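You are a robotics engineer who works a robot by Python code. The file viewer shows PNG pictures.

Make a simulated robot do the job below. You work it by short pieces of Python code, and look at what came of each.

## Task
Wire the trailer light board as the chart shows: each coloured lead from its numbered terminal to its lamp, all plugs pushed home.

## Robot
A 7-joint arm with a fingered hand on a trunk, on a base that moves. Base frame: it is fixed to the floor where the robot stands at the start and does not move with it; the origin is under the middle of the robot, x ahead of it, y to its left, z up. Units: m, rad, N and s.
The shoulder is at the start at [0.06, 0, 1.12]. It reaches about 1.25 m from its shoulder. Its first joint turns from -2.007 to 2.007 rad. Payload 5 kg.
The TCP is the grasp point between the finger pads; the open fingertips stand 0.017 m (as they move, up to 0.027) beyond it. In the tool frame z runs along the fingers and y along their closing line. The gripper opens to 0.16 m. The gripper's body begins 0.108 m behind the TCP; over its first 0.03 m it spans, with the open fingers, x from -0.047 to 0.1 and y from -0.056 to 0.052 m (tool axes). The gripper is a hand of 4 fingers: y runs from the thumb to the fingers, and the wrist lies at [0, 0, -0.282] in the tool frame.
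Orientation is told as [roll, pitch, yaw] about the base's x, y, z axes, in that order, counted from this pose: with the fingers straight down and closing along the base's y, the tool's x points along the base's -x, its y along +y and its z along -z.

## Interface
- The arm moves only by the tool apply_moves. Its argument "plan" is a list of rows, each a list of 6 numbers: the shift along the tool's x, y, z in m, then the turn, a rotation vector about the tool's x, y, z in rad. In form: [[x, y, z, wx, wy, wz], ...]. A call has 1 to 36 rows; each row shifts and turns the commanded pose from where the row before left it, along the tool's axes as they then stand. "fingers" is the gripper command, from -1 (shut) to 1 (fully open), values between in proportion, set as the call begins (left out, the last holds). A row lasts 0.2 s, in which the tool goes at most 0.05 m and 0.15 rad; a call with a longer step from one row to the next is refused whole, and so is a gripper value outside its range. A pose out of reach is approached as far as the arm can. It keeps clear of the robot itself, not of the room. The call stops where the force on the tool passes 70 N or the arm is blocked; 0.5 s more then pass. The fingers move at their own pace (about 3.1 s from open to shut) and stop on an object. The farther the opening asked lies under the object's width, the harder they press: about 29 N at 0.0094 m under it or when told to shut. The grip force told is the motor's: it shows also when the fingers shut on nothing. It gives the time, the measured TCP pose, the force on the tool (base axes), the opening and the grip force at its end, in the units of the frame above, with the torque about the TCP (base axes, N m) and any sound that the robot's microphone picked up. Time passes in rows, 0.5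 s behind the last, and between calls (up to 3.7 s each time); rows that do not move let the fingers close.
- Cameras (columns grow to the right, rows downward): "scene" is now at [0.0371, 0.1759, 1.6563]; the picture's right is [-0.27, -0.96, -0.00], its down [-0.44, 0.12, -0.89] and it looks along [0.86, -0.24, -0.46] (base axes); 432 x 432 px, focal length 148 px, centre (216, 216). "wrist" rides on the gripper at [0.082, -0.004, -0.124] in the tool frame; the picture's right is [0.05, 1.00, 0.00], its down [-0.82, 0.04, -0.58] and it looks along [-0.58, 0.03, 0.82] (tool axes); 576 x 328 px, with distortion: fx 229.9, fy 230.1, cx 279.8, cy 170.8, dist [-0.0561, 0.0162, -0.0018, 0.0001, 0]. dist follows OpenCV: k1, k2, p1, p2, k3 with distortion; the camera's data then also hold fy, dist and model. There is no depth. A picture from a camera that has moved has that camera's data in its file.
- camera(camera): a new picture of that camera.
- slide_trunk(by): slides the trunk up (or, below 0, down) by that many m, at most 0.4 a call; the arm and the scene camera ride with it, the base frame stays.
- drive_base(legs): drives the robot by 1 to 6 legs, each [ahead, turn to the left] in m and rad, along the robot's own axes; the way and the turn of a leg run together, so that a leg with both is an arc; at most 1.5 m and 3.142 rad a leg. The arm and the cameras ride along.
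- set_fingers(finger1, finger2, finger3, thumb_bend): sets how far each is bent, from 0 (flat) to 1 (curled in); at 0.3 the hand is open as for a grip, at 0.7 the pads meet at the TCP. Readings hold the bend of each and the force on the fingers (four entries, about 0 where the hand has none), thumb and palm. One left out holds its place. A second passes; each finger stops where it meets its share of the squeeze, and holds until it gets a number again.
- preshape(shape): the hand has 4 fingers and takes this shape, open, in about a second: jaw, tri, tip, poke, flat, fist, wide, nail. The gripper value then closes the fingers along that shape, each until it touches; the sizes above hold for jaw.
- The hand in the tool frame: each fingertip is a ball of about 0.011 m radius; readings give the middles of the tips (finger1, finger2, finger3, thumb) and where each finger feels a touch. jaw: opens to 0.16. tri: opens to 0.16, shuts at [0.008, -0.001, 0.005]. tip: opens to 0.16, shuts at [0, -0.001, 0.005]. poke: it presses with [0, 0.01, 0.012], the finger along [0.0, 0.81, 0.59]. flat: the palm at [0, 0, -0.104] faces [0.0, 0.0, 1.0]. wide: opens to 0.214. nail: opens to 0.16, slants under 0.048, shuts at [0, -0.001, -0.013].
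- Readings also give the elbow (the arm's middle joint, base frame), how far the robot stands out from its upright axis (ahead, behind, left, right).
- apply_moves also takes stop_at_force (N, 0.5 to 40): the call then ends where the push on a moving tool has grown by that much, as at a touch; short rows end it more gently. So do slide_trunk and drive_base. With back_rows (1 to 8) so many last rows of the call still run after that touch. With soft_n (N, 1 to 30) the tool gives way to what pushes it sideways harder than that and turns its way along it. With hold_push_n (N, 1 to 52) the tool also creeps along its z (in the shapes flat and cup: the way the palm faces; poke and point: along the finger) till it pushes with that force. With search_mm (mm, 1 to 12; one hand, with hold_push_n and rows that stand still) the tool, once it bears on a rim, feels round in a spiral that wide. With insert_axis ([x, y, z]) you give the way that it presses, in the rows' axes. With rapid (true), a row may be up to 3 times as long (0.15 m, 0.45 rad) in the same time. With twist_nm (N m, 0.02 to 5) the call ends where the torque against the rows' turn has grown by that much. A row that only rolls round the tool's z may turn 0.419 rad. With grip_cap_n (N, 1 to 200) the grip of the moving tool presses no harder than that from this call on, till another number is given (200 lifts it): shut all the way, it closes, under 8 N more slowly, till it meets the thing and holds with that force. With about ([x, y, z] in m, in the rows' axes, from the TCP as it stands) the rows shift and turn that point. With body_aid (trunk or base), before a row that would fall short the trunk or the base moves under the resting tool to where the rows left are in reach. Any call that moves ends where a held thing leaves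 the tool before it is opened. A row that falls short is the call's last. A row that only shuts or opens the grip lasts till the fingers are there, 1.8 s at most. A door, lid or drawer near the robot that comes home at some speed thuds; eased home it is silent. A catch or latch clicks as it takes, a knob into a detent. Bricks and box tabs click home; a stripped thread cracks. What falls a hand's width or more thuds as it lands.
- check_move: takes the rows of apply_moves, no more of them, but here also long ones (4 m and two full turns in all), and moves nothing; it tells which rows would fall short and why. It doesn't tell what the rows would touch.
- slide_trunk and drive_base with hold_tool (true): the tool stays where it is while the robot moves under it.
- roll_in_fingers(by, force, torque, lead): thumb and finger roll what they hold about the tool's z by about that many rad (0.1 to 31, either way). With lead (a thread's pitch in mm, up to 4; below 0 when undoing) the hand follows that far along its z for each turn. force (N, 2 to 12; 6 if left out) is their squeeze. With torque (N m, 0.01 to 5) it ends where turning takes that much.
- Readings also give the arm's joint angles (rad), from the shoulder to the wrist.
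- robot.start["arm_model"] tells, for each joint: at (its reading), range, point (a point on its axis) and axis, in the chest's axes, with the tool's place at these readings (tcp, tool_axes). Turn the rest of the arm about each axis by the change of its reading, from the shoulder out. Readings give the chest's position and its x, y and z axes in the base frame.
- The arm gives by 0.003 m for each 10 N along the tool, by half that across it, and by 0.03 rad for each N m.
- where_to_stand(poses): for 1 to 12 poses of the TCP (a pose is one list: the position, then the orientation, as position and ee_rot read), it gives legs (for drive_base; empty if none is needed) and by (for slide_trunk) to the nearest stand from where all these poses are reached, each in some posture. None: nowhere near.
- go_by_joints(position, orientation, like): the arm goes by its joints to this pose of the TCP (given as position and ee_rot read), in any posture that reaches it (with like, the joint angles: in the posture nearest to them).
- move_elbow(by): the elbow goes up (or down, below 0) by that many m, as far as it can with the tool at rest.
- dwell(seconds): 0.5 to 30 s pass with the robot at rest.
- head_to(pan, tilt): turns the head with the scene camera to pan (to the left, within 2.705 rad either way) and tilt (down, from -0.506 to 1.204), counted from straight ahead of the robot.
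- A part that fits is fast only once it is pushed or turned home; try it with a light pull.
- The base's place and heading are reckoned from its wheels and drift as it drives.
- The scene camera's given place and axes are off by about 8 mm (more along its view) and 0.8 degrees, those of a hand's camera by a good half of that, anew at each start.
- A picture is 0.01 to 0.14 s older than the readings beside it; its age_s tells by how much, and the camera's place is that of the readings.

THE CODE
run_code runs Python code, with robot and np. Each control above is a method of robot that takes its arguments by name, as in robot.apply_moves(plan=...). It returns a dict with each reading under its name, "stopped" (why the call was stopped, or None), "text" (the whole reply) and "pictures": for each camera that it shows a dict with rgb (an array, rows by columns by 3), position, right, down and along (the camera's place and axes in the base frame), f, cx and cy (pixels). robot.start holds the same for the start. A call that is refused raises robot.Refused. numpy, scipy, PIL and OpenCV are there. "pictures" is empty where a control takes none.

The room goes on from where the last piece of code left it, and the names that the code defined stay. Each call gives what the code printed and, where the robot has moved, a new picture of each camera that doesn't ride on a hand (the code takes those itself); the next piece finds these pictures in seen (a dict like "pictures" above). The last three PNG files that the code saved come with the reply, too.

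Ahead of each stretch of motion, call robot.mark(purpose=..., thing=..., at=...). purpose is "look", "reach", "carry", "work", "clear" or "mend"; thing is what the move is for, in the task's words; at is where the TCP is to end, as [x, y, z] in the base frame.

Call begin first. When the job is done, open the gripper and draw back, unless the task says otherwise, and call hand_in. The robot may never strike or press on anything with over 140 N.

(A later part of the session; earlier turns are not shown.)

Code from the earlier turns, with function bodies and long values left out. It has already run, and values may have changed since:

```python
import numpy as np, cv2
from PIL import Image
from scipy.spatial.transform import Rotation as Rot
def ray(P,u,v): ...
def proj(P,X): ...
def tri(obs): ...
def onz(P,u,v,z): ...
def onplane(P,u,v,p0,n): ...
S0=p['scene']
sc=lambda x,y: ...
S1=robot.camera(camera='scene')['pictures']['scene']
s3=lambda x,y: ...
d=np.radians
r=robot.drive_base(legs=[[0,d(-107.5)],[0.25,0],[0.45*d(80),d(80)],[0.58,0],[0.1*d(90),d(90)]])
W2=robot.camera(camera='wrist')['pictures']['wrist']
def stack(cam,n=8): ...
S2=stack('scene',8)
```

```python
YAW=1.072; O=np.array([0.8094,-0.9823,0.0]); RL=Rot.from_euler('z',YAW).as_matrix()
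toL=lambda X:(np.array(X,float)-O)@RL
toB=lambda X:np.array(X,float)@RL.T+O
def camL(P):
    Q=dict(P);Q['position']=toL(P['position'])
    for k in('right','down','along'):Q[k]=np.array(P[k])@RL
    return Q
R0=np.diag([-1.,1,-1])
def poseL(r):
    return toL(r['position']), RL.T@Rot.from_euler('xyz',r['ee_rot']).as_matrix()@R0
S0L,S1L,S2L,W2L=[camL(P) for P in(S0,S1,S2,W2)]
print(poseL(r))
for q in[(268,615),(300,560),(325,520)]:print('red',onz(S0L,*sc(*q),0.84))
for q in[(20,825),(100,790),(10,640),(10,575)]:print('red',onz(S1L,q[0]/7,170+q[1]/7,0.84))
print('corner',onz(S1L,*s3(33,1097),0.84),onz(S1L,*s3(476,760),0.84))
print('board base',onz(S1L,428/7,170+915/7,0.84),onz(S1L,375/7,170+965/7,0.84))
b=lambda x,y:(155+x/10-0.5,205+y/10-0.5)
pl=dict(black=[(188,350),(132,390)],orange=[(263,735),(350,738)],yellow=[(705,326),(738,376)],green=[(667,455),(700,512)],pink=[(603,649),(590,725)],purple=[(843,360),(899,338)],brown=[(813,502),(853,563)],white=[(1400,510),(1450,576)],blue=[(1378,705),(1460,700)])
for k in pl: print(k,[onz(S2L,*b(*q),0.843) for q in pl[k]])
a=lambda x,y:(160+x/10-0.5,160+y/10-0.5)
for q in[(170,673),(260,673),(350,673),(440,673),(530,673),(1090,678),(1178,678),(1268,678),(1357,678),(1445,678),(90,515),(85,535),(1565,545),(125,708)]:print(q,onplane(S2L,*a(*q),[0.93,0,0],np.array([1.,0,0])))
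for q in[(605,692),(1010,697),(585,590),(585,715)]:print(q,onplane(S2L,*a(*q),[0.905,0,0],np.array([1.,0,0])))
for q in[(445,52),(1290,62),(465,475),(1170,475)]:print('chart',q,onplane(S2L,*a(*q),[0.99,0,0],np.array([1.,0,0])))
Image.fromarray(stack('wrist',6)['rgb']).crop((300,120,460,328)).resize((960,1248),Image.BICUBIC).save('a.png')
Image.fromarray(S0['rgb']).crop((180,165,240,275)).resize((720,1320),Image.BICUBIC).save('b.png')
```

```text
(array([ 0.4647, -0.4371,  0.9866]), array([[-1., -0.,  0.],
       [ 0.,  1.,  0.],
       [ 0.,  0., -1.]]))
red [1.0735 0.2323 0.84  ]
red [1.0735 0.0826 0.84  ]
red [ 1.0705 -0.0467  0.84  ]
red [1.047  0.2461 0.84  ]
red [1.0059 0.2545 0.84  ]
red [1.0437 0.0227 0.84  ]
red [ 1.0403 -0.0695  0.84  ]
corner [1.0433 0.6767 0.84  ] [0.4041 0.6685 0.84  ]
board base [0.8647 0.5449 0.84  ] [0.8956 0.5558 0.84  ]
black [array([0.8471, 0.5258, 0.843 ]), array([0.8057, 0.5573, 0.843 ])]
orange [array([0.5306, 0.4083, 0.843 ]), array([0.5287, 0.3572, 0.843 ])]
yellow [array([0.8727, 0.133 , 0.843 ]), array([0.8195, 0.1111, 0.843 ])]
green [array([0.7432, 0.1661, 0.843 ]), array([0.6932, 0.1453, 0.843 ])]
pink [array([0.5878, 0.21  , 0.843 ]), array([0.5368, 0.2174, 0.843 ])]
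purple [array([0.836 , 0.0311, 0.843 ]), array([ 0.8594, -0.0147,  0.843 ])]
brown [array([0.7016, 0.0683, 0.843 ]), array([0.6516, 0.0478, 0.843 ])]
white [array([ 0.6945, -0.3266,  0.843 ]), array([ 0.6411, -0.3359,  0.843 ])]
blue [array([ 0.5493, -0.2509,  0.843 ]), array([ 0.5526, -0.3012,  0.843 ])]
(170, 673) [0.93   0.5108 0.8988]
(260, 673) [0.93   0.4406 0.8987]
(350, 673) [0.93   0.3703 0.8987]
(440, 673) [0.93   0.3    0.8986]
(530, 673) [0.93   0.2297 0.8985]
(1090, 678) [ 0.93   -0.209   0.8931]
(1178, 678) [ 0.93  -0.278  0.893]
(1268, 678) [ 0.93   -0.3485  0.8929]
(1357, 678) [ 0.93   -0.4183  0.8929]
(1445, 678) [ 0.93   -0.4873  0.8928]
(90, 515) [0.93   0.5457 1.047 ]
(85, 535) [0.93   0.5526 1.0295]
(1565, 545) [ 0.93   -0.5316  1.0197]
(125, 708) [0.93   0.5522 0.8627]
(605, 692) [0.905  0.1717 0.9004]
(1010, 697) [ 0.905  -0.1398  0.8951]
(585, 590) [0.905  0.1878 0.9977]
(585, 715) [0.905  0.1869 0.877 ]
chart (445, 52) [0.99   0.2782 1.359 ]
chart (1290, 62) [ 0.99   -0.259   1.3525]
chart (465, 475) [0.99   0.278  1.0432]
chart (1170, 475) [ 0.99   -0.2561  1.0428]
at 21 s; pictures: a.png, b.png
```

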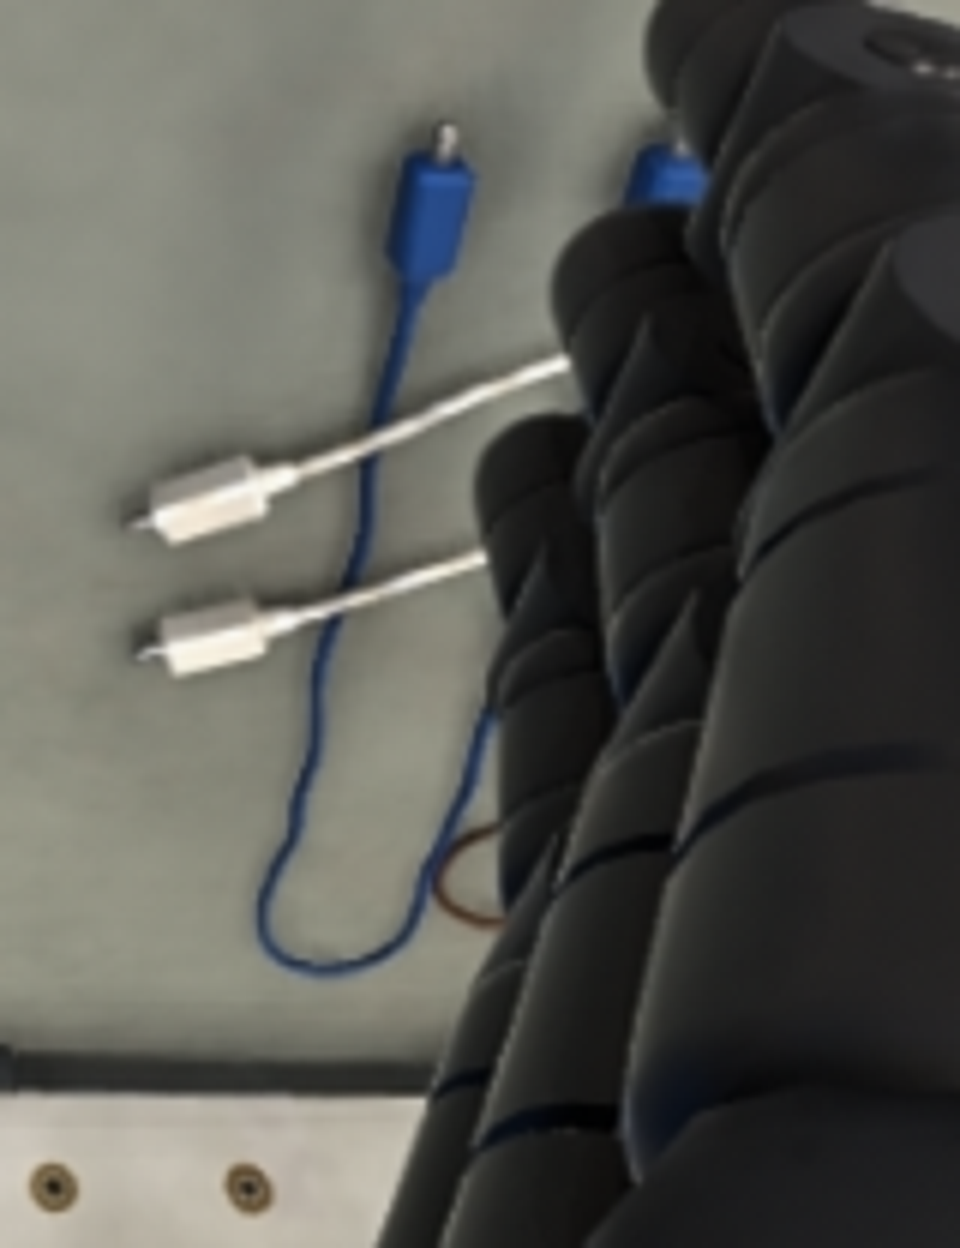

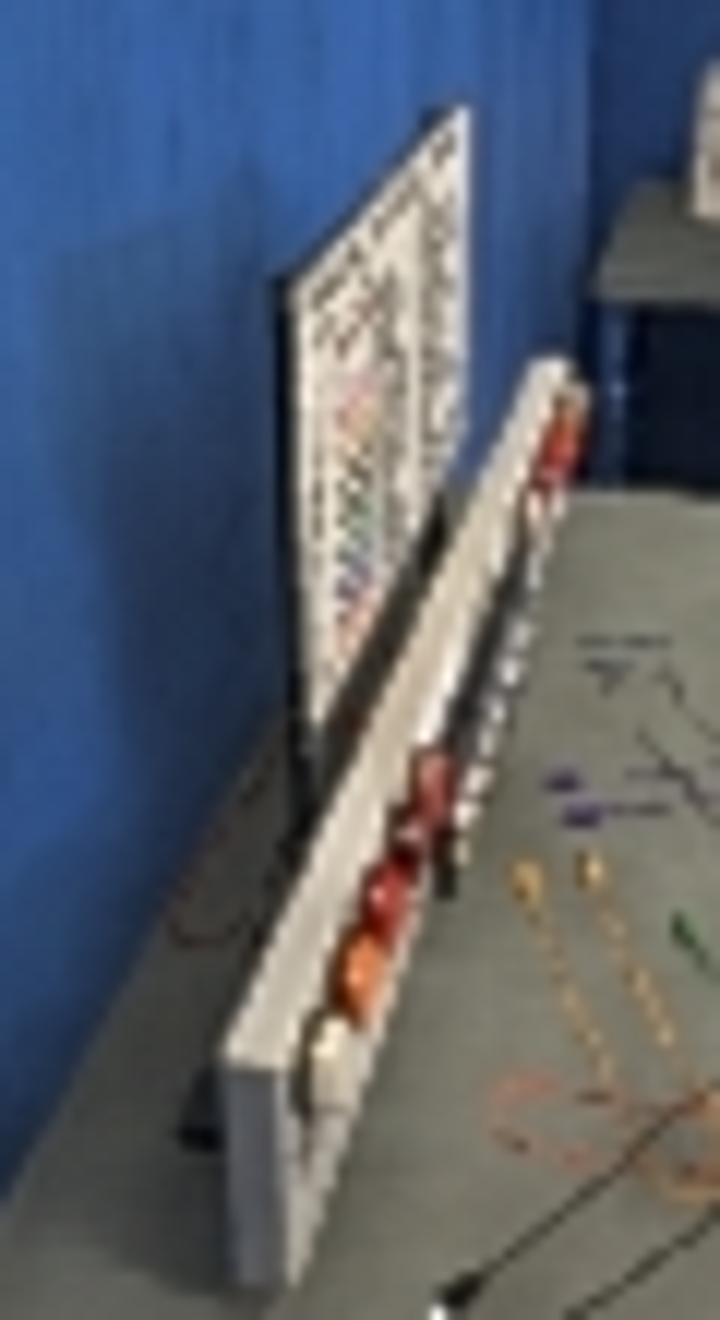

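```python
from scipy.spatial.transform import Slerp
AM=robot.start['arm_model']
Q0=np.array(AM['at']);QR=np.array(AM['range']);JP=np.array(AM['point']);JA=np.array(AM['axis']);JA/=np.linalg.norm(JA,axis=1)[:,None]
TA=np.array(AM['tool_axes']).T;TA=Rot.from_matrix(TA).as_matrix()
def fk(q):
    R=np.eye(3);t=np.zeros(3);pts=[];axs=[]
    for i in range(7):
        pts.append(R@JP[i]+t);axs.append(R@JA[i])
        Ri=Rot.from_rotvec(JA[i]*(q[i]-Q0[i])).as_matrix()
        t=t+R@(JP[i]-Ri@JP[i]);R=R@Ri
    return R@np.array(AM['tcp'])+t,R@TA,np.array(pts),np.array(axs)
def ori(yaw,tilt,roll=0):
    # yaw: heading of the plug axis; tilt: fingers lean forward; roll: about the heading axis (deg)
    return (Rot.from_euler('z',yaw,degrees=True)*Rot.from_euler('x',roll,degrees=True)*Rot.from_euler('y',-tilt,degrees=True)).as_matrix()@R0
def ang(Ra,Rb): return np.linalg.norm(Rot.from_matrix(Ra.T@Rb).as_rotvec())
def path(p0,Ra,wps,v=0.04,w=0.12,smooth=True):
    P=[np.array(p0,float)]+[np.array(a,float) for a,_ in wps];Rs=[Ra]+[b for _,b in wps]
    seg=[max(np.linalg.norm(P[i+1]-P[i])/v,ang(Rs[i],Rs[i+1])/w,1e-3) for i in range(len(wps))]
    s=np.r_[0,np.cumsum(seg)];T=s[-1]
    n=int(np.ceil(T))+(2 if (smooth and T>2) else 0);n=max(n,1)
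    vel=np.ones(n)
    if smooth and T>2: vel[0]=vel[-1]=0.35;vel[1]=min(vel[1],0.75);vel[-2]=min(vel[-2],0.75)
    ts=np.cumsum(vel)/vel.sum()*T;ts[-1]=T
    sl=Slerp(s,Rot.from_matrix(np.array(Rs)));P=np.array(P)
    return [(np.array([np.interp(t,s,P[:,k]) for k in range(3)]),sl(min(t,T)).as_matrix()) for t in ts]
def rows(p0,Ra,poses):
    out=[]
    for p1,R1 in poses:
        out.append([float(x) for x in np.r_[Ra.T@(p1-p0),Rot.from_matrix(Ra.T@R1).as_rotvec()]]);p0,Ra=p1,R1
    return out
ST={'r':r}
def cur(): return poseL(ST['r'])
def brief(r):
    p_,R_=poseL(r)
    extra=[l for l in r['text'].split('\n') if l.split(':')[0] not in ('t','position','ee_rot','force','moment','finger_gap','grasp_force','shape','bend','finger forces','fingertips','joint angles','elbow','trunk travel left (down, up)','robot x, y, heading','stands out','chest position','chest axes','head pan, tilt')]
    print('t',r['t'],'p',p_,'F',(np.array(r['force'])@RL).round(1),'gap',r['finger_gap'],'grip',r['grasp_force'],'ff',r['finger forces'],'q',r['joint angles'],'stop',r['stopped'],extra)
def mark(purpose,thing,at): robot.mark(purpose=purpose,thing=thing,at=[float(x) for x in toB(at)])
def check(wps,**k):
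    p0,Ra=cur();pl=rows(p0,Ra,path(p0,Ra,wps,**k));print(len(pl),'rows')
    print(robot.check_move(plan=pl[:36])['text'])
def go(wps,v=0.04,w=0.12,hold=0,smooth=True,**kw):
    p0,Ra=cur();pl=rows(p0,Ra,path(p0,Ra,wps,v,w,smooth))+[[0.]*6]*hold
    while pl:
        r=robot.apply_moves(plan=pl[:36],**kw);ST['r']=r;pl=pl[36:]
        if r['stopped']:break
    brief(r)
    p1,R1=cur();print('  err',(p1-wps[-1][0]).round(4),round(ang(R1,wps[-1][1]),4))
    return r
check([([0.55,0.0,1.15],ori(0,45))])
print(r['pictures'].keys())
```

```text
14 rows
every row is in reach
fingertips at the last pose, as now bent (base frame): [[0.986, -0.471, 1.125], [0.996, -0.452, 1.146], [1.006, -0.433, 1.167], [1.155, -0.54, 1.148]]
dict_keys([])
at 21 s; pictures: scene
```

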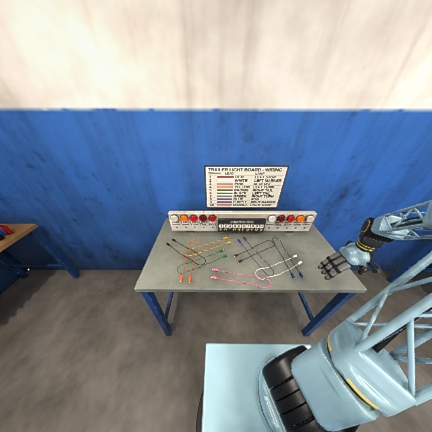

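```python
def wpic(n=4,name=None,sc=2.5,rot=True):
    P=camL(stack('wrist',n))
    if name:
        im=Image.fromarray(P['rgb']).resize((int(576*sc),int(328*sc)),Image.BICUBIC)
        (im.rotate(180) if rot else im).save(name)
    return P
mark('look','leads and chart',[0.6,0.0,1.1])
r=go([([0.56,-0.14,1.06],ori(0,3))])
W3=wpic(name='a.png')
r=go([([0.64,0.0,1.12],ori(0,42))])
W4=wpic(name='b.png')
```

```text
t 23.3 p [ 0.5604 -0.1402  1.0606] F [-0.  -0.6  0.6] gap 0.16 grip 0.1 ff [0.0, 0.0, 0.0, 0.0, 0.0, 0.1] q [0.873, 0.208, 0.661, 2.1, -0.157, 0.838, -1.689] stop None ["joints allow a turn about the tool's z of: [4.887, -2.269]"]
  err [ 0.0004 -0.0002  0.0006] 0.0093
t 25.5 p [ 0.6381 -0.0002  1.1215] F [0.3 0.1 0.3] gap 0.16 grip 0.2 ff [0.0, 0.0, 0.0, 0.0, 0.0, 0.1] q [0.749, -0.04, 0.738, 2.375, 0.445, 0.061, -2.009] stop None ["joints allow a turn about the tool's z of: [5.934, -2.793]"]
  err [-0.0019 -0.0002  0.0015] 0.0085
at 26 s; pictures: scene, a.png, b.png
```

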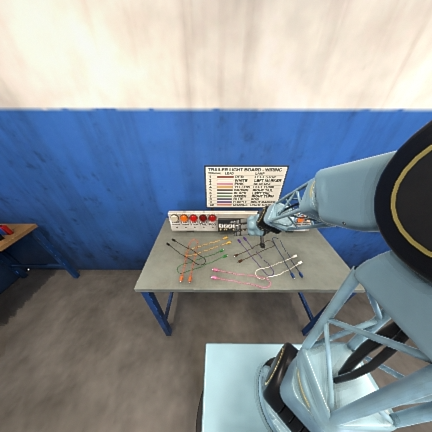

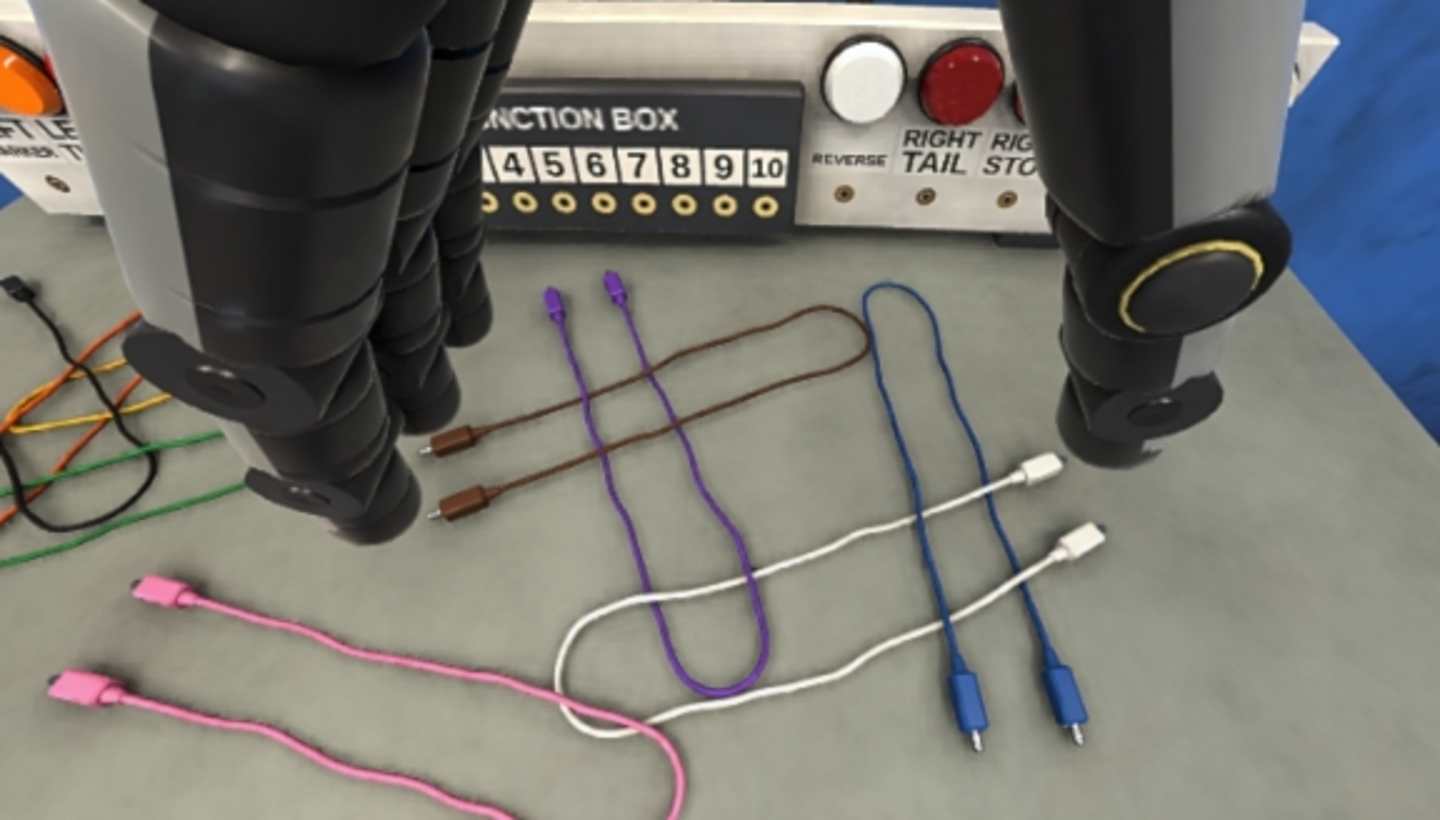

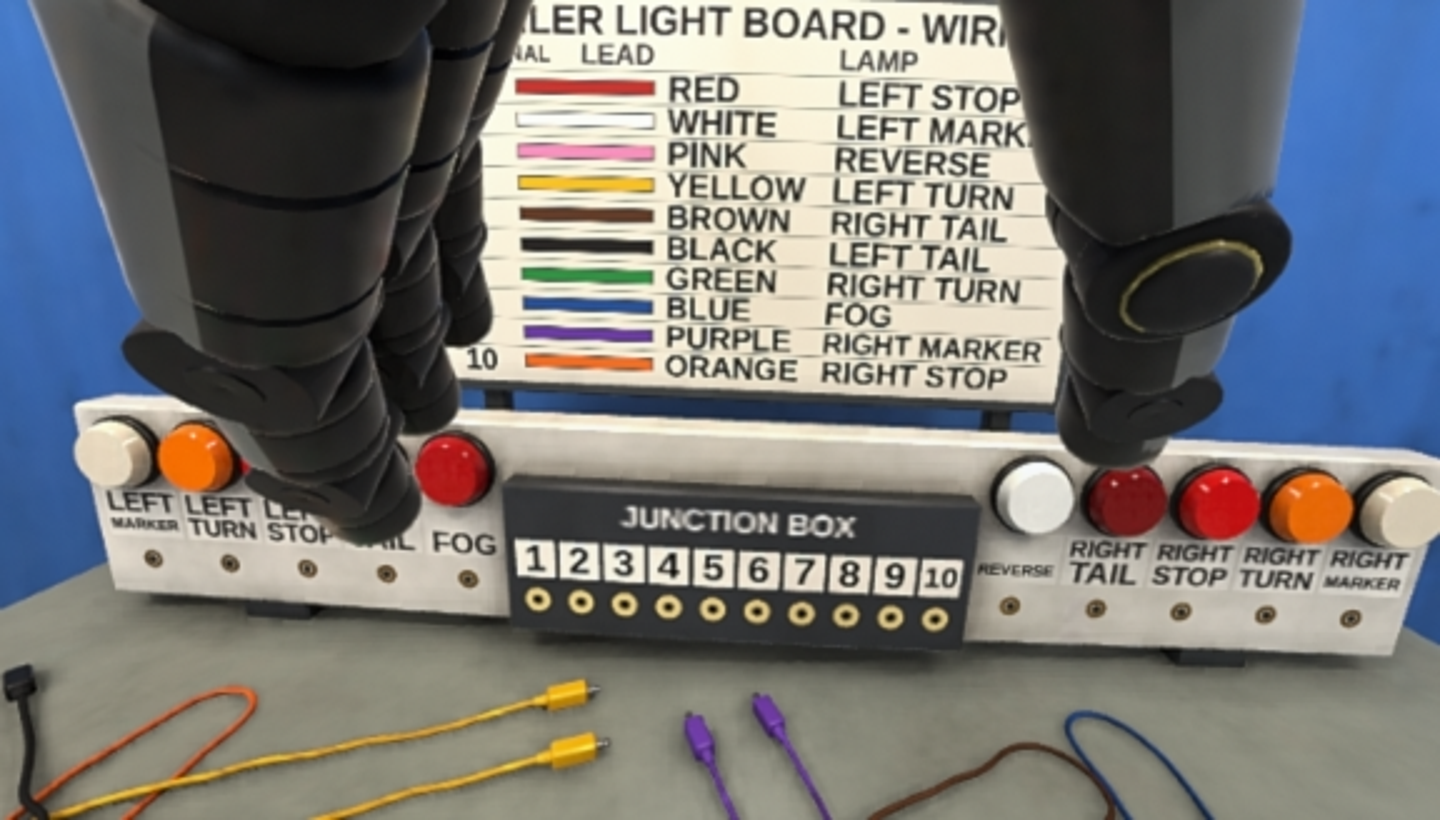

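```python
def unrot(x,y,sc=2.5): return 576-x/sc-0.5, 328-y/sc-0.5
def hole(P,u,v,rad=3.0):
    g=P['rgb'].astype(float)[...,:2].mean(2)
    Z=8;x0,y0=int(round(u))-6,int(round(v))-6
    c=cv2.resize(g[y0:y0+13,x0:x0+13],None,fx=Z,fy=Z,interpolation=cv2.INTER_CUBIC)
    c=cv2.GaussianBlur(c,(0,0),4)
    yy,xx=np.mgrid[:c.shape[0],:c.shape[1]];X=(xx+.5)/Z-.5+x0;Y=(yy+.5)/Z-.5+y0
    m=(X-u)**2+(Y-v)**2<1.6**2
    i=np.argmin(np.where(m,c,1e9));return X.flat[i],Y.flat[i]
names=['LM','LTu','LS','LTa','FOG']+[str(i) for i in range(1,11)]+['REV','RTa','RS','RTu','RM']
o4=dict(zip(names,[(153,558),(230,563),(307,568),(387,573),(468,578),(538,599),(581,601),(624,604),(668,606),(712,609),(757,611),(801,614),(846,616),(890,618),(935,619),(1010,606),(1096,608),(1181,611),(1266,614),(1351,618)]))
o3={'LM':(58,184),'4':(526,202),'5':(564,202),'6':(604,203),'7':(644,204),'8':(685,205),'9':(725,206),'10':(766,206),'REV':(844,193),'RTa':(926,197),'RS':(1007,199)}
o4={k:hole(W4,*unrot(*q)) for k,q in o4.items()};o3={k:hole(W3,*unrot(*q)) for k,q in o3.items()}
o2={k:hole(W2L,q[0]/2-.5,q[1]/2-.5) for k,q in {'RM':(486,633),'RTu':(552,634),'RS':(618,635),'RTa':(683,636)}.items()}
for k in names:
    ob=[(P,*o[k]) for P,o in((W4,o4),(W3,o3),(W2L,o2)) if k in o]
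    if len(ob)>1: print(k,tri(ob))
print(tri([(W3,*unrot(553,303)),(W4,*unrot(699,738))]),tri([(W3,*unrot(615,286)),(W4,*unrot(768,713))]))
def crop(P,u,v,hw,hh,Z,name,rot=True):
    x0,y0=int(round(u))-hw,int(round(v))-hh
    im=Image.fromarray(P['rgb']).crop((x0,y0,x0+2*hw,y0+2*hh)).resize((2*hw*Z,2*hh*Z),Image.BICUBIC)
    (im.rotate(180) if rot else im).save(name)
    return (lambda x,y:(x0+2*hw-x/Z-.5,y0+2*hh-y/Z-.5)) if rot else (lambda x,y:(x0+x/Z-.5,y0+y/Z-.5))
fa=crop(W3,*unrot(1030,600),50,70,9,'a.png')
fb=crop(W4,*unrot(670,680),70,45,10,'b.png')
```

```text
LM (array([0.9096, 0.5118, 0.8971]), [0.001, 0.001])
4 (array([0.8869, 0.0569, 0.9006]), [0.0008, 0.0008])
5 (array([0.8865, 0.0229, 0.9013]), [0.001, 0.001])
6 (array([ 0.8861, -0.0113,  0.9015]), [0.0009, 0.0009])
7 (array([ 0.8853, -0.045 ,  0.9022]), [0.001, 0.001])
8 (array([ 0.8863, -0.0789,  0.9019]), [0.001, 0.001])
9 (array([ 0.8858, -0.1127,  0.9023]), [0.0008, 0.0008])
10 (array([ 0.8855, -0.1463,  0.9027]), [0.0009, 0.0009])
REV (array([ 0.9069, -0.2126,  0.9032]), [0.0008, 0.0008])
RTa (array([ 0.91  , -0.2833,  0.9012]), [0.0009, 0.0014, 0.0006])
RS (array([ 0.9107, -0.3534,  0.901 ]), [0.0009, 0.0014, 0.0007])
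RTu (array([ 0.9099, -0.4236,  0.9014]), [0.0002, 0.0002])
RM (array([ 0.9106, -0.4933,  0.9013]), [0.0004, 0.0004])
(array([0.8098, 0.0242, 0.8566]), [0.002, 0.002]) (array([ 0.8377, -0.0215,  0.8533]), [0.0009, 0.0009])
at 26 s; pictures: a.png, b.png
```

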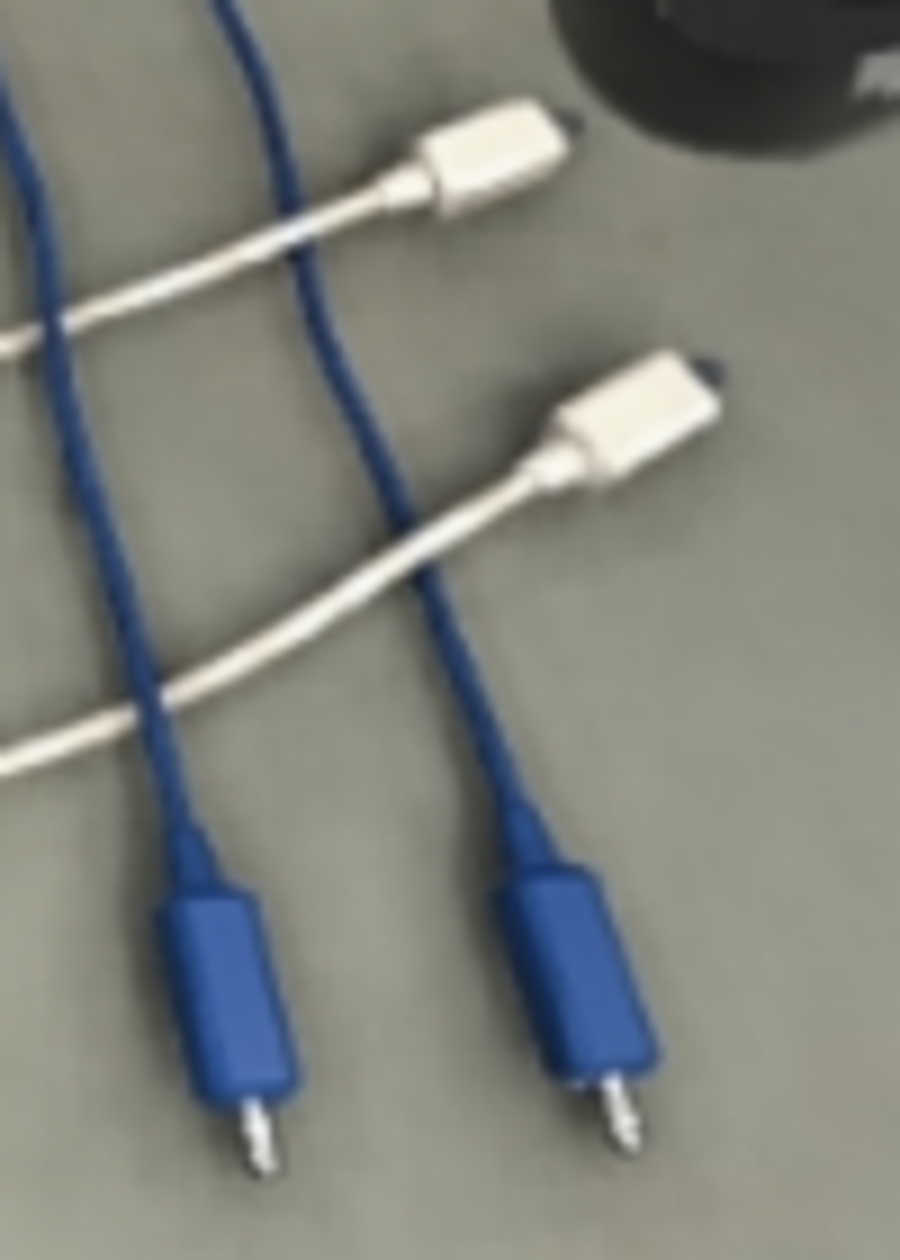

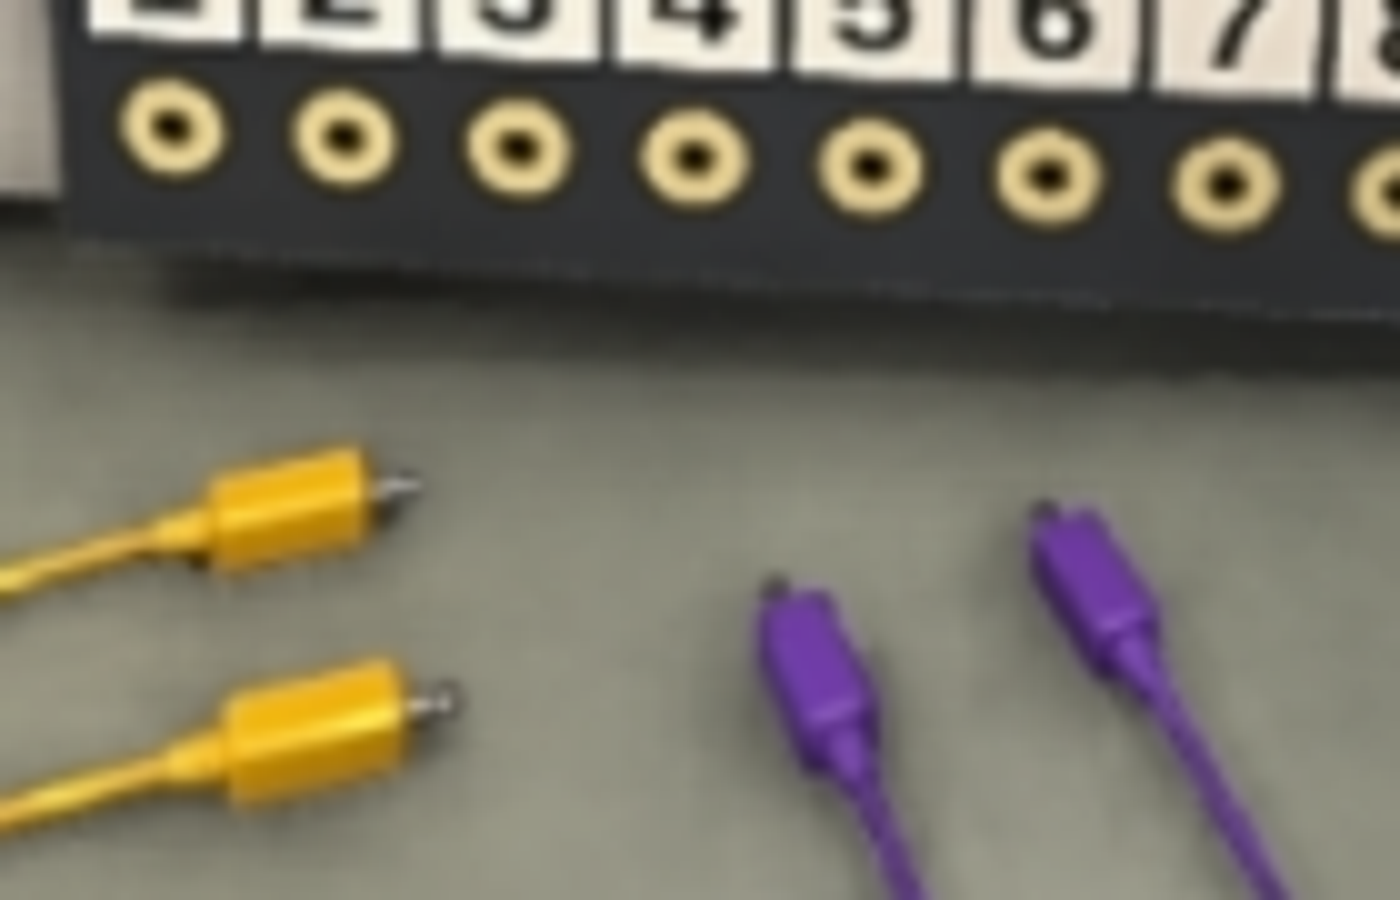

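```python
print('wall S2',onz(S2L,300/3,810/3,0),onz(S2L,1100/3,816/3,0))
print('wall W2',onz(W2L,30,158,0),onz(W2L,70,160.5,0))
X1=np.array([1.,0,0])
print('table rear W2',onz(W2L,393/2,648/2,0.842),'W4',onz(W4,*unrot(105,566),0.842),onz(W4,*unrot(1405,628),0.842))
for P,q in[(W4,(76,404)),(W4,(117,589)),(W4,(1393,655)),(W4,(700,428)),(W3,(1338,42)),(W3,(700,20))]:print('face',onplane(P,*unrot(*q),[0.91,0,0],X1))
for P,q in[(W4,(108,397)),(W4,(700,416)),(W3,(1310,22)),(W3,(700,3))]:print('top back',onz(P,*unrot(*q),1.03))
print('chart row ends',tri([(W4,*unrot(652,364)),(S2L,*a(718,448))]),tri([(W4,*unrot(655,88)),(S2L,*a(737,170))]),tri([(W4,*unrot(995,415)),(S2L,*a(1092,487))]))
# floor / wall in the first pictures relative to the bench's rear edge
print('S0 table rear',onz(S0L,*sc(127,855),0.84),'wall',onz(S0L,*sc(240,1050),0),onz(S0L,*sc(290,920),0))
print('S1 table rear',onz(S1L,*s3(33,1097),0.84),'wall',onz(S1L,*s3(335,1105),0),onz(S1L,*s3(255,955),0),onz(S1L,*s3(410,1290),0))
Image.fromarray(S1['rgb']).crop((0,200,60,330)).resize((720,1560),Image.BICUBIC).save('a.png')
```

```text
wall S2 [1.1625 1.6645 0.    ] [ 1.1309 -1.6726  0.    ]
wall W2 [ 1.1507 -1.8888  0.    ] [ 1.1559 -1.6495  0.    ]
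table rear W2 [ 1.1218 -0.6427  0.842 ] W4 [0.9775 0.6512 0.842 ] [ 0.9967 -0.6485  0.842 ]
face [0.91   0.5528 1.0324]
face [0.91   0.553  0.8642]
face [ 0.91   -0.5346  0.8714]
face [0.91  0.038 1.037]
face [ 0.91   -0.5301  1.0364]
face [ 0.91   -0.096   1.0348]
top back [0.9434 0.5657 1.03  ]
top back [0.9708 0.0444 1.03  ]
top back [ 0.9676 -0.5501  1.03  ]
top back [ 0.9589 -0.0913  1.03  ]
chart row ends (array([0.983 , 0.0885, 1.0711]), [0.0001, 0.0001]) (array([0.971 , 0.0881, 1.29  ]), [0.0025, 0.0025]) (array([ 0.9687, -0.1977,  1.0439]), [0.0069, 0.0069])
S0 table rear [1.0751 0.6609 0.84  ] wall [1.1237 0.3968 0.    ] [1.1193 0.1393 0.    ]
S1 table rear [1.0433 0.6767 0.84  ] wall [1.0552 0.6449 0.    ] [1.0847 0.1215 0.    ] [1.0632 1.0482 0.    ]
at 26 s; pictures: a.png
```

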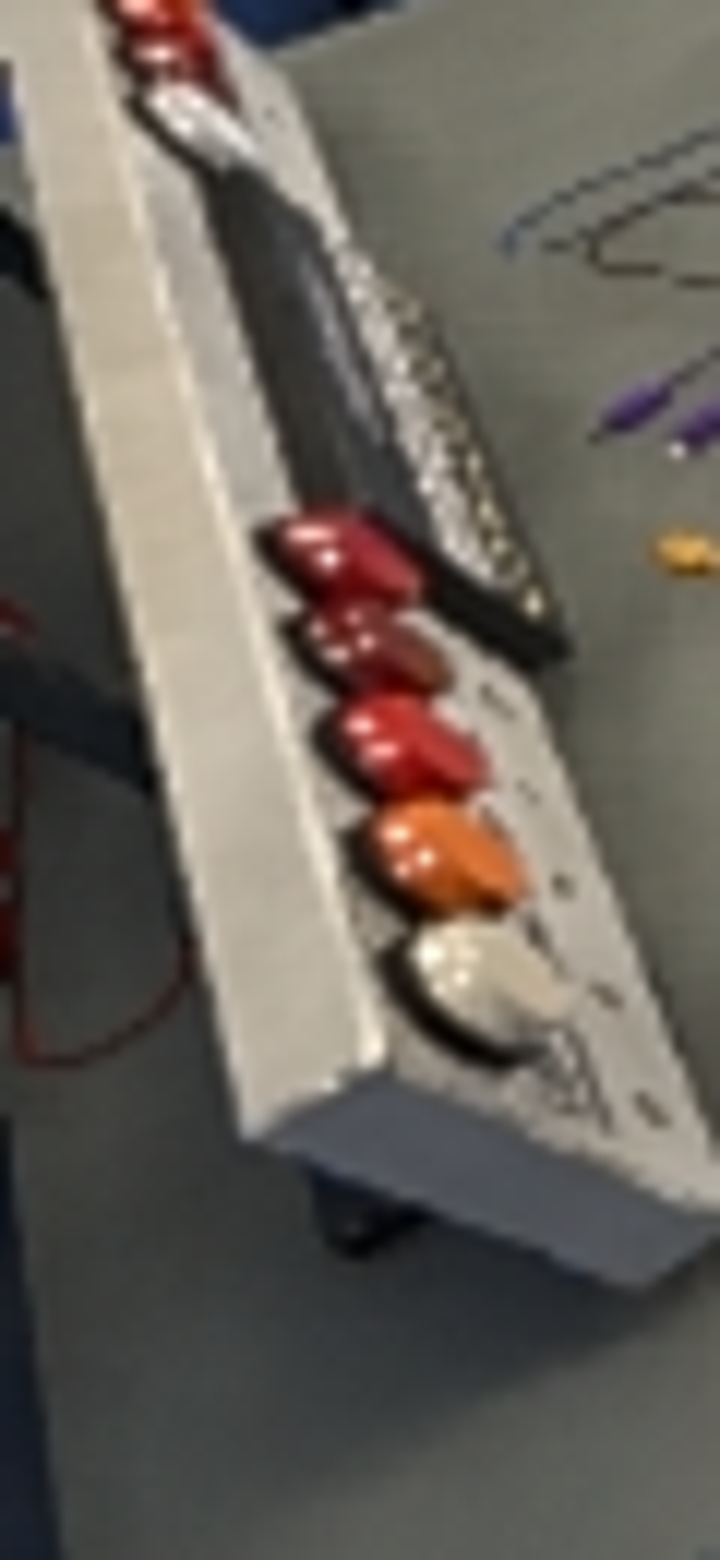

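```python
print(onz(S2L,620/3,1031/3,1.0),onz(S2L,620/3,1031/3,0.9))
mark('reach','red lead',[0.84,0,1.12])
r=robot.drive_base(legs=[[0.2,0]]);ST['r']=r;brief(r);print(toL(r['chest position']),r['robot x, y, heading'])
W5=wpic(name='a.png')
check([([0.88,0.38,1.13],ori(-45,20)),([1.03,0.41,1.09],ori(-85,10))])
```

```text
[0.1929 0.2345 1.    ] [0.2173 0.2394 0.9   ]
t 27.4 p [0.8352 0.0007 1.1211] F [-0.5 -0.1 -0.1] gap 0.16 grip 0.1 ff [0.1, 0.0, 0.0, 0.1, 0.1, 0.1] q [0.75, -0.038, 0.74, 2.375, 0.442, 0.061, -2.005] stop None []
[0.1973 0.0002 1.12  ] [0.9043, -0.808, 1.074]
18 rows
every row is in reach
fingertips at the last pose, as now bent (base frame): [[0.952, 0.213, 1.078], [0.979, 0.201, 1.083], [1.006, 0.189, 1.089], [0.906, 0.034, 1.085]]
at 27 s; pictures: scene, a.png
```

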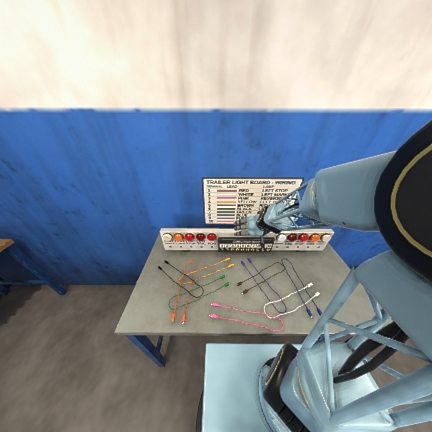

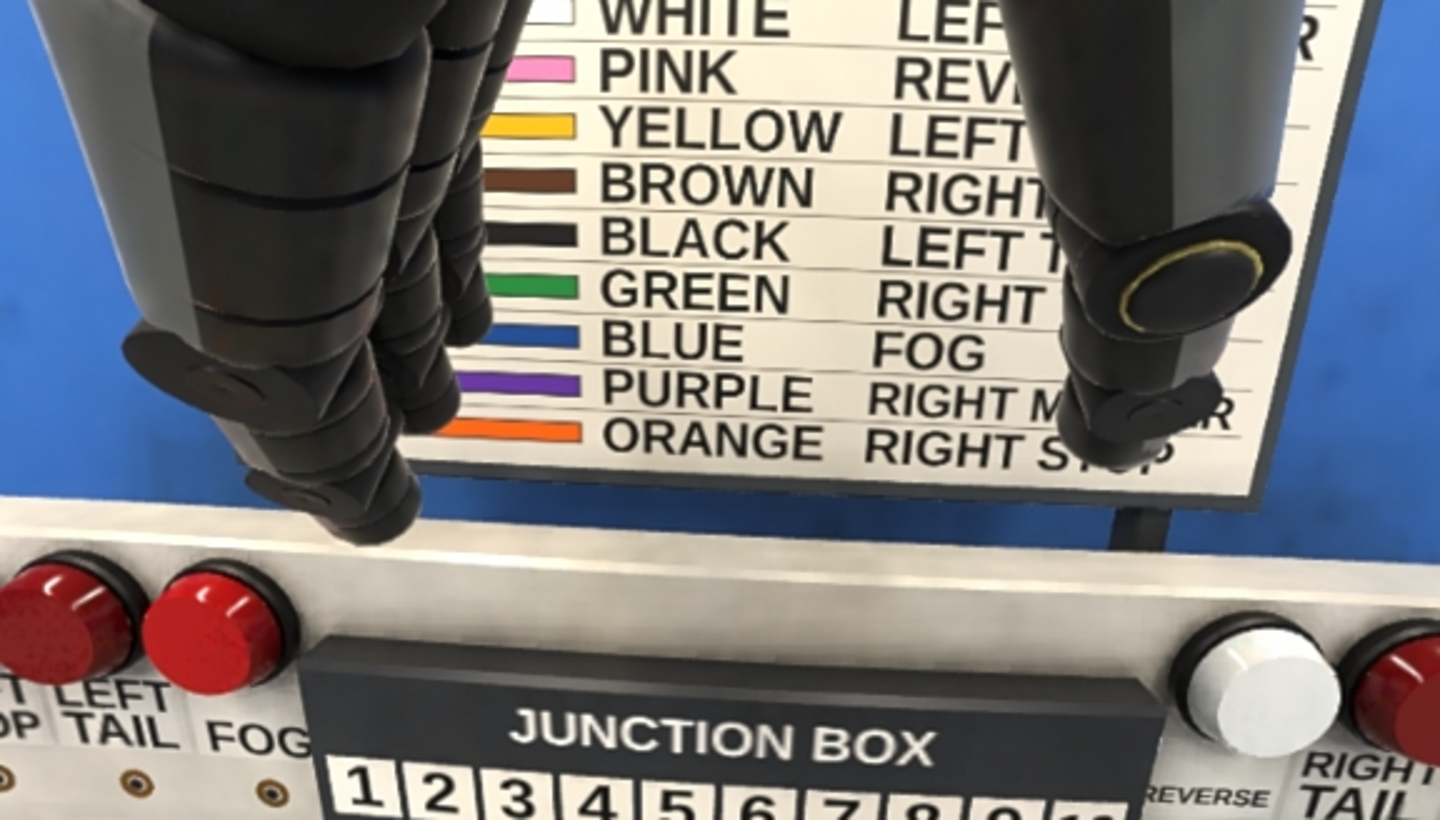

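```python
mark('reach','red lead',[1.03,0.41,1.09])
r=go([([0.87,0.40,1.13],ori(-45,20))],fingers=0.0)
print(r['fingertips'],toL(r['elbow']))
W6=wpic(name='a.png')
print('chart corner',tri([(W5,*unrot(1260,512)),(W4,*unrot(1066,410))]))
```

```text
t 34.8 p [0.8689 0.3993 1.1307] F [ 0.5 -0.3  0.1] gap 0.0792 grip 0.1 ff [0.1, 0.0, 0.0, 0.0, 0.1, 0.0] q [-0.695, 0.504, 0.023, 1.473, -0.389, 1.175, 0.084] stop None ["joints allow a turn about the tool's z of: [3.84, -3.316]"]
  err [-0.0011 -0.0007  0.0007] 0.0062
[[0.0302, 0.0508, 0.0056], [0.0001, 0.0508, 0.0057], [-0.03, 0.0502, 0.0058], [0.0005, -0.0519, 0.0045]] [0.4731 0.1796 1.5364]
chart corner (array([ 0.9607, -0.2599,  1.0511]), [0.0012, 0.0012])
at 35 s; pictures: scene, a.png
```

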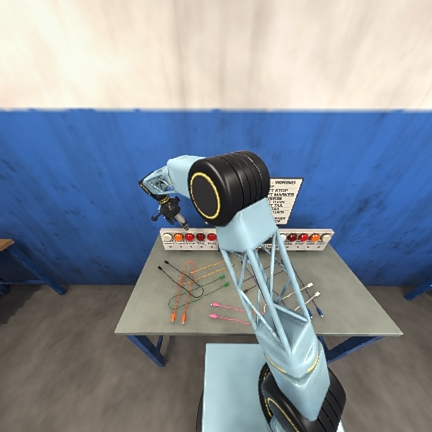

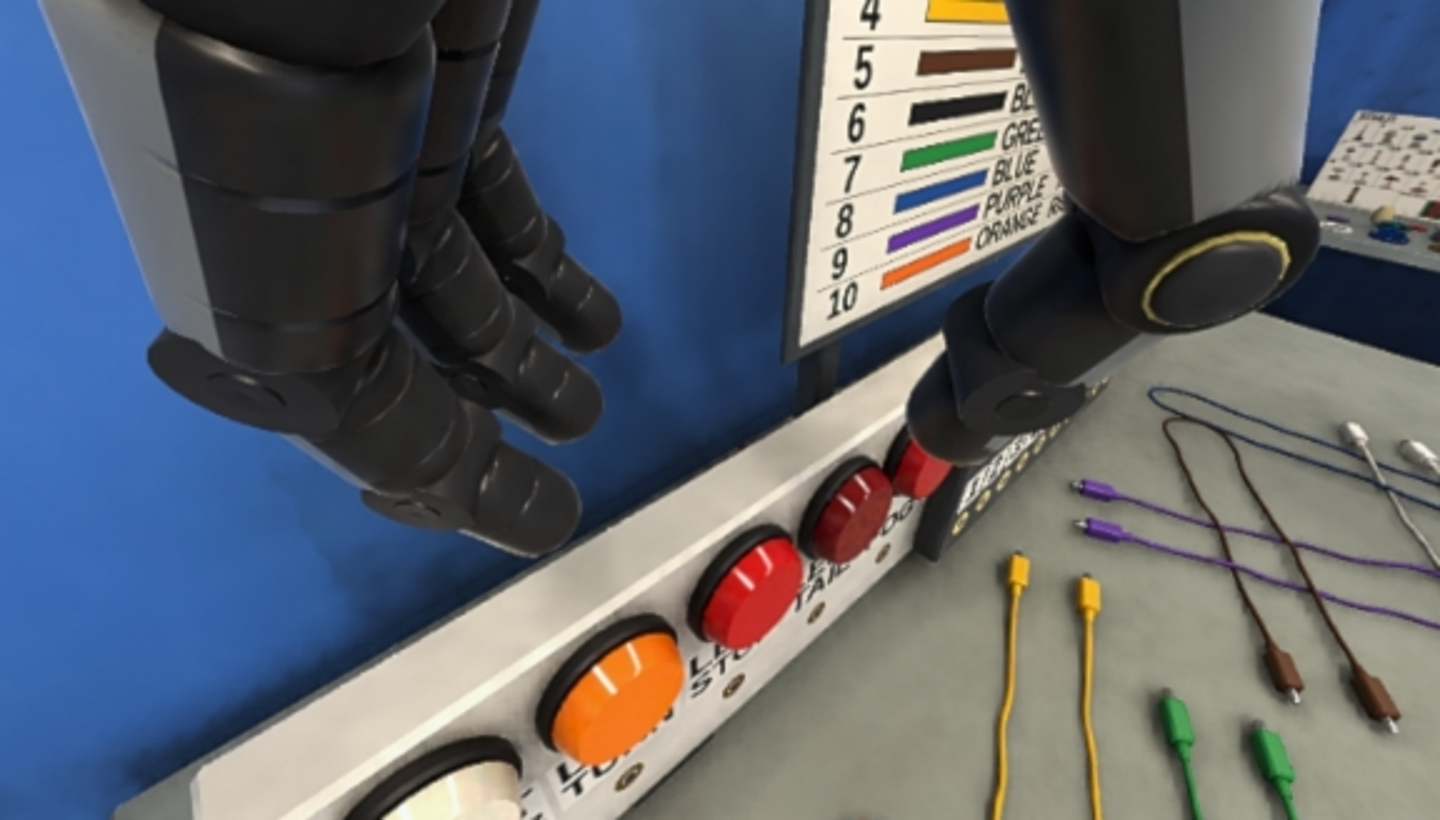

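```python
def camT(P,r):
    p_,R_=poseL(r);Q=dict(P);Q['position']=R_.T@(P['position']-p_)
    for k in('right','down','along'):Q[k]=R_.T@P[k]
    return Q
CT=camT(W6,r);print(CT['position'],CT['right'],CT['down'],CT['along'])
for n,q in dict(pip=(228,385),pip_out=(150,350),dip=(412,512),tip=(530,505),thumb_j=(1215,280),thumb_out=(1320,225),thumb_d=(1020,405),open_pip=(210,378),open_dip=(305,495)).items():
    print(n,onplane(CT,*unrot(*q),[0.042 if 'thumb' not in n else 0.013,0,0],X1))
print('tips',proj(CT,r['fingertips']),[(1440-2.5*(u+.5),820-2.5*(v+.5)) for u,v in proj(CT,r['fingertips'])])
print('table rear',onz(W6,*unrot(117,808),0.842),onz(W6,*unrot(520,572),0.842))
print('board top',[onz(W6,*unrot(*q),1.035) for q in[(197,768),(940,335),(260,815),(900,395)]])
print('chart corner',onz(W6,*unrot(793,363),1.051),onz(W6,*unrot(783,358),1.051))
```

```text
[ 0.0817 -0.0031 -0.1227] [0.0521 0.9986 0.0006] [-0.8158  0.043  -0.5767] [-0.576   0.0296  0.8169]
pip [ 0.042   0.0671 -0.063 ]
pip_out [ 0.042   0.072  -0.0701]
dip [ 0.042   0.0609 -0.0225]
tip [ 0.042   0.0359 -0.029 ]
thumb_j [ 0.013  -0.0746 -0.0615]
thumb_out [ 0.013  -0.0822 -0.0728]
thumb_d [ 0.013  -0.0579 -0.0249]
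open_pip [ 0.042   0.0685 -0.0645]
open_dip [ 0.042   0.0792 -0.0276]
tips [[365.4548 121.0919]
 [353.6756 163.1117]
 [343.2746 196.6659]
 [198.832  156.6969]] [(np.float64(525.1130897597351), np.float64(516.0203462169777)), (np.float64(554.5608993796224), np.float64(410.97085143002744)), (np.float64(580.5634401813842), np.float64(327.08527778076933)), (np.float64(941.6699843753363), np.float64(427.0078071678217))]
table rear [1.1017 0.6534 0.842 ] [1.1048 0.4104 0.842 ]
board top [array([0.9363, 0.5483, 1.035 ]), array([0.9368, 0.1551, 1.035 ]), array([0.9107, 0.5365, 1.035 ]), array([0.9137, 0.2348, 1.035 ])]
chart corner [0.9591 0.2762 1.051 ] [0.9663 0.2766 1.051 ]
at 35 s; pictures: none, as the robot has not moved
```

```python
r=go([([1.015,0.43,1.10],ori(-85,10))],v=0.03,w=0.1)
print(toL(r['elbow']))
W7=wpic(name='a.png')
```

```text
t 37.2 p [1.0166 0.4306 1.0976] F [ 0.1  0.5 -0.4] gap 0.0793 grip 0.1 ff [0.0, 0.1, 0.1, 0.1, 0.0, 0.0] q [-0.583, 0.948, -0.042, 0.716, -0.122, 1.553, 0.475] stop None ["joints allow a turn about the tool's z of: [2.793, -3.665]"]
  err [ 0.0016  0.0006 -0.0024] 0.0033
[0.6194 0.2346 1.3784]
at 37 s; pictures: scene, a.png
```

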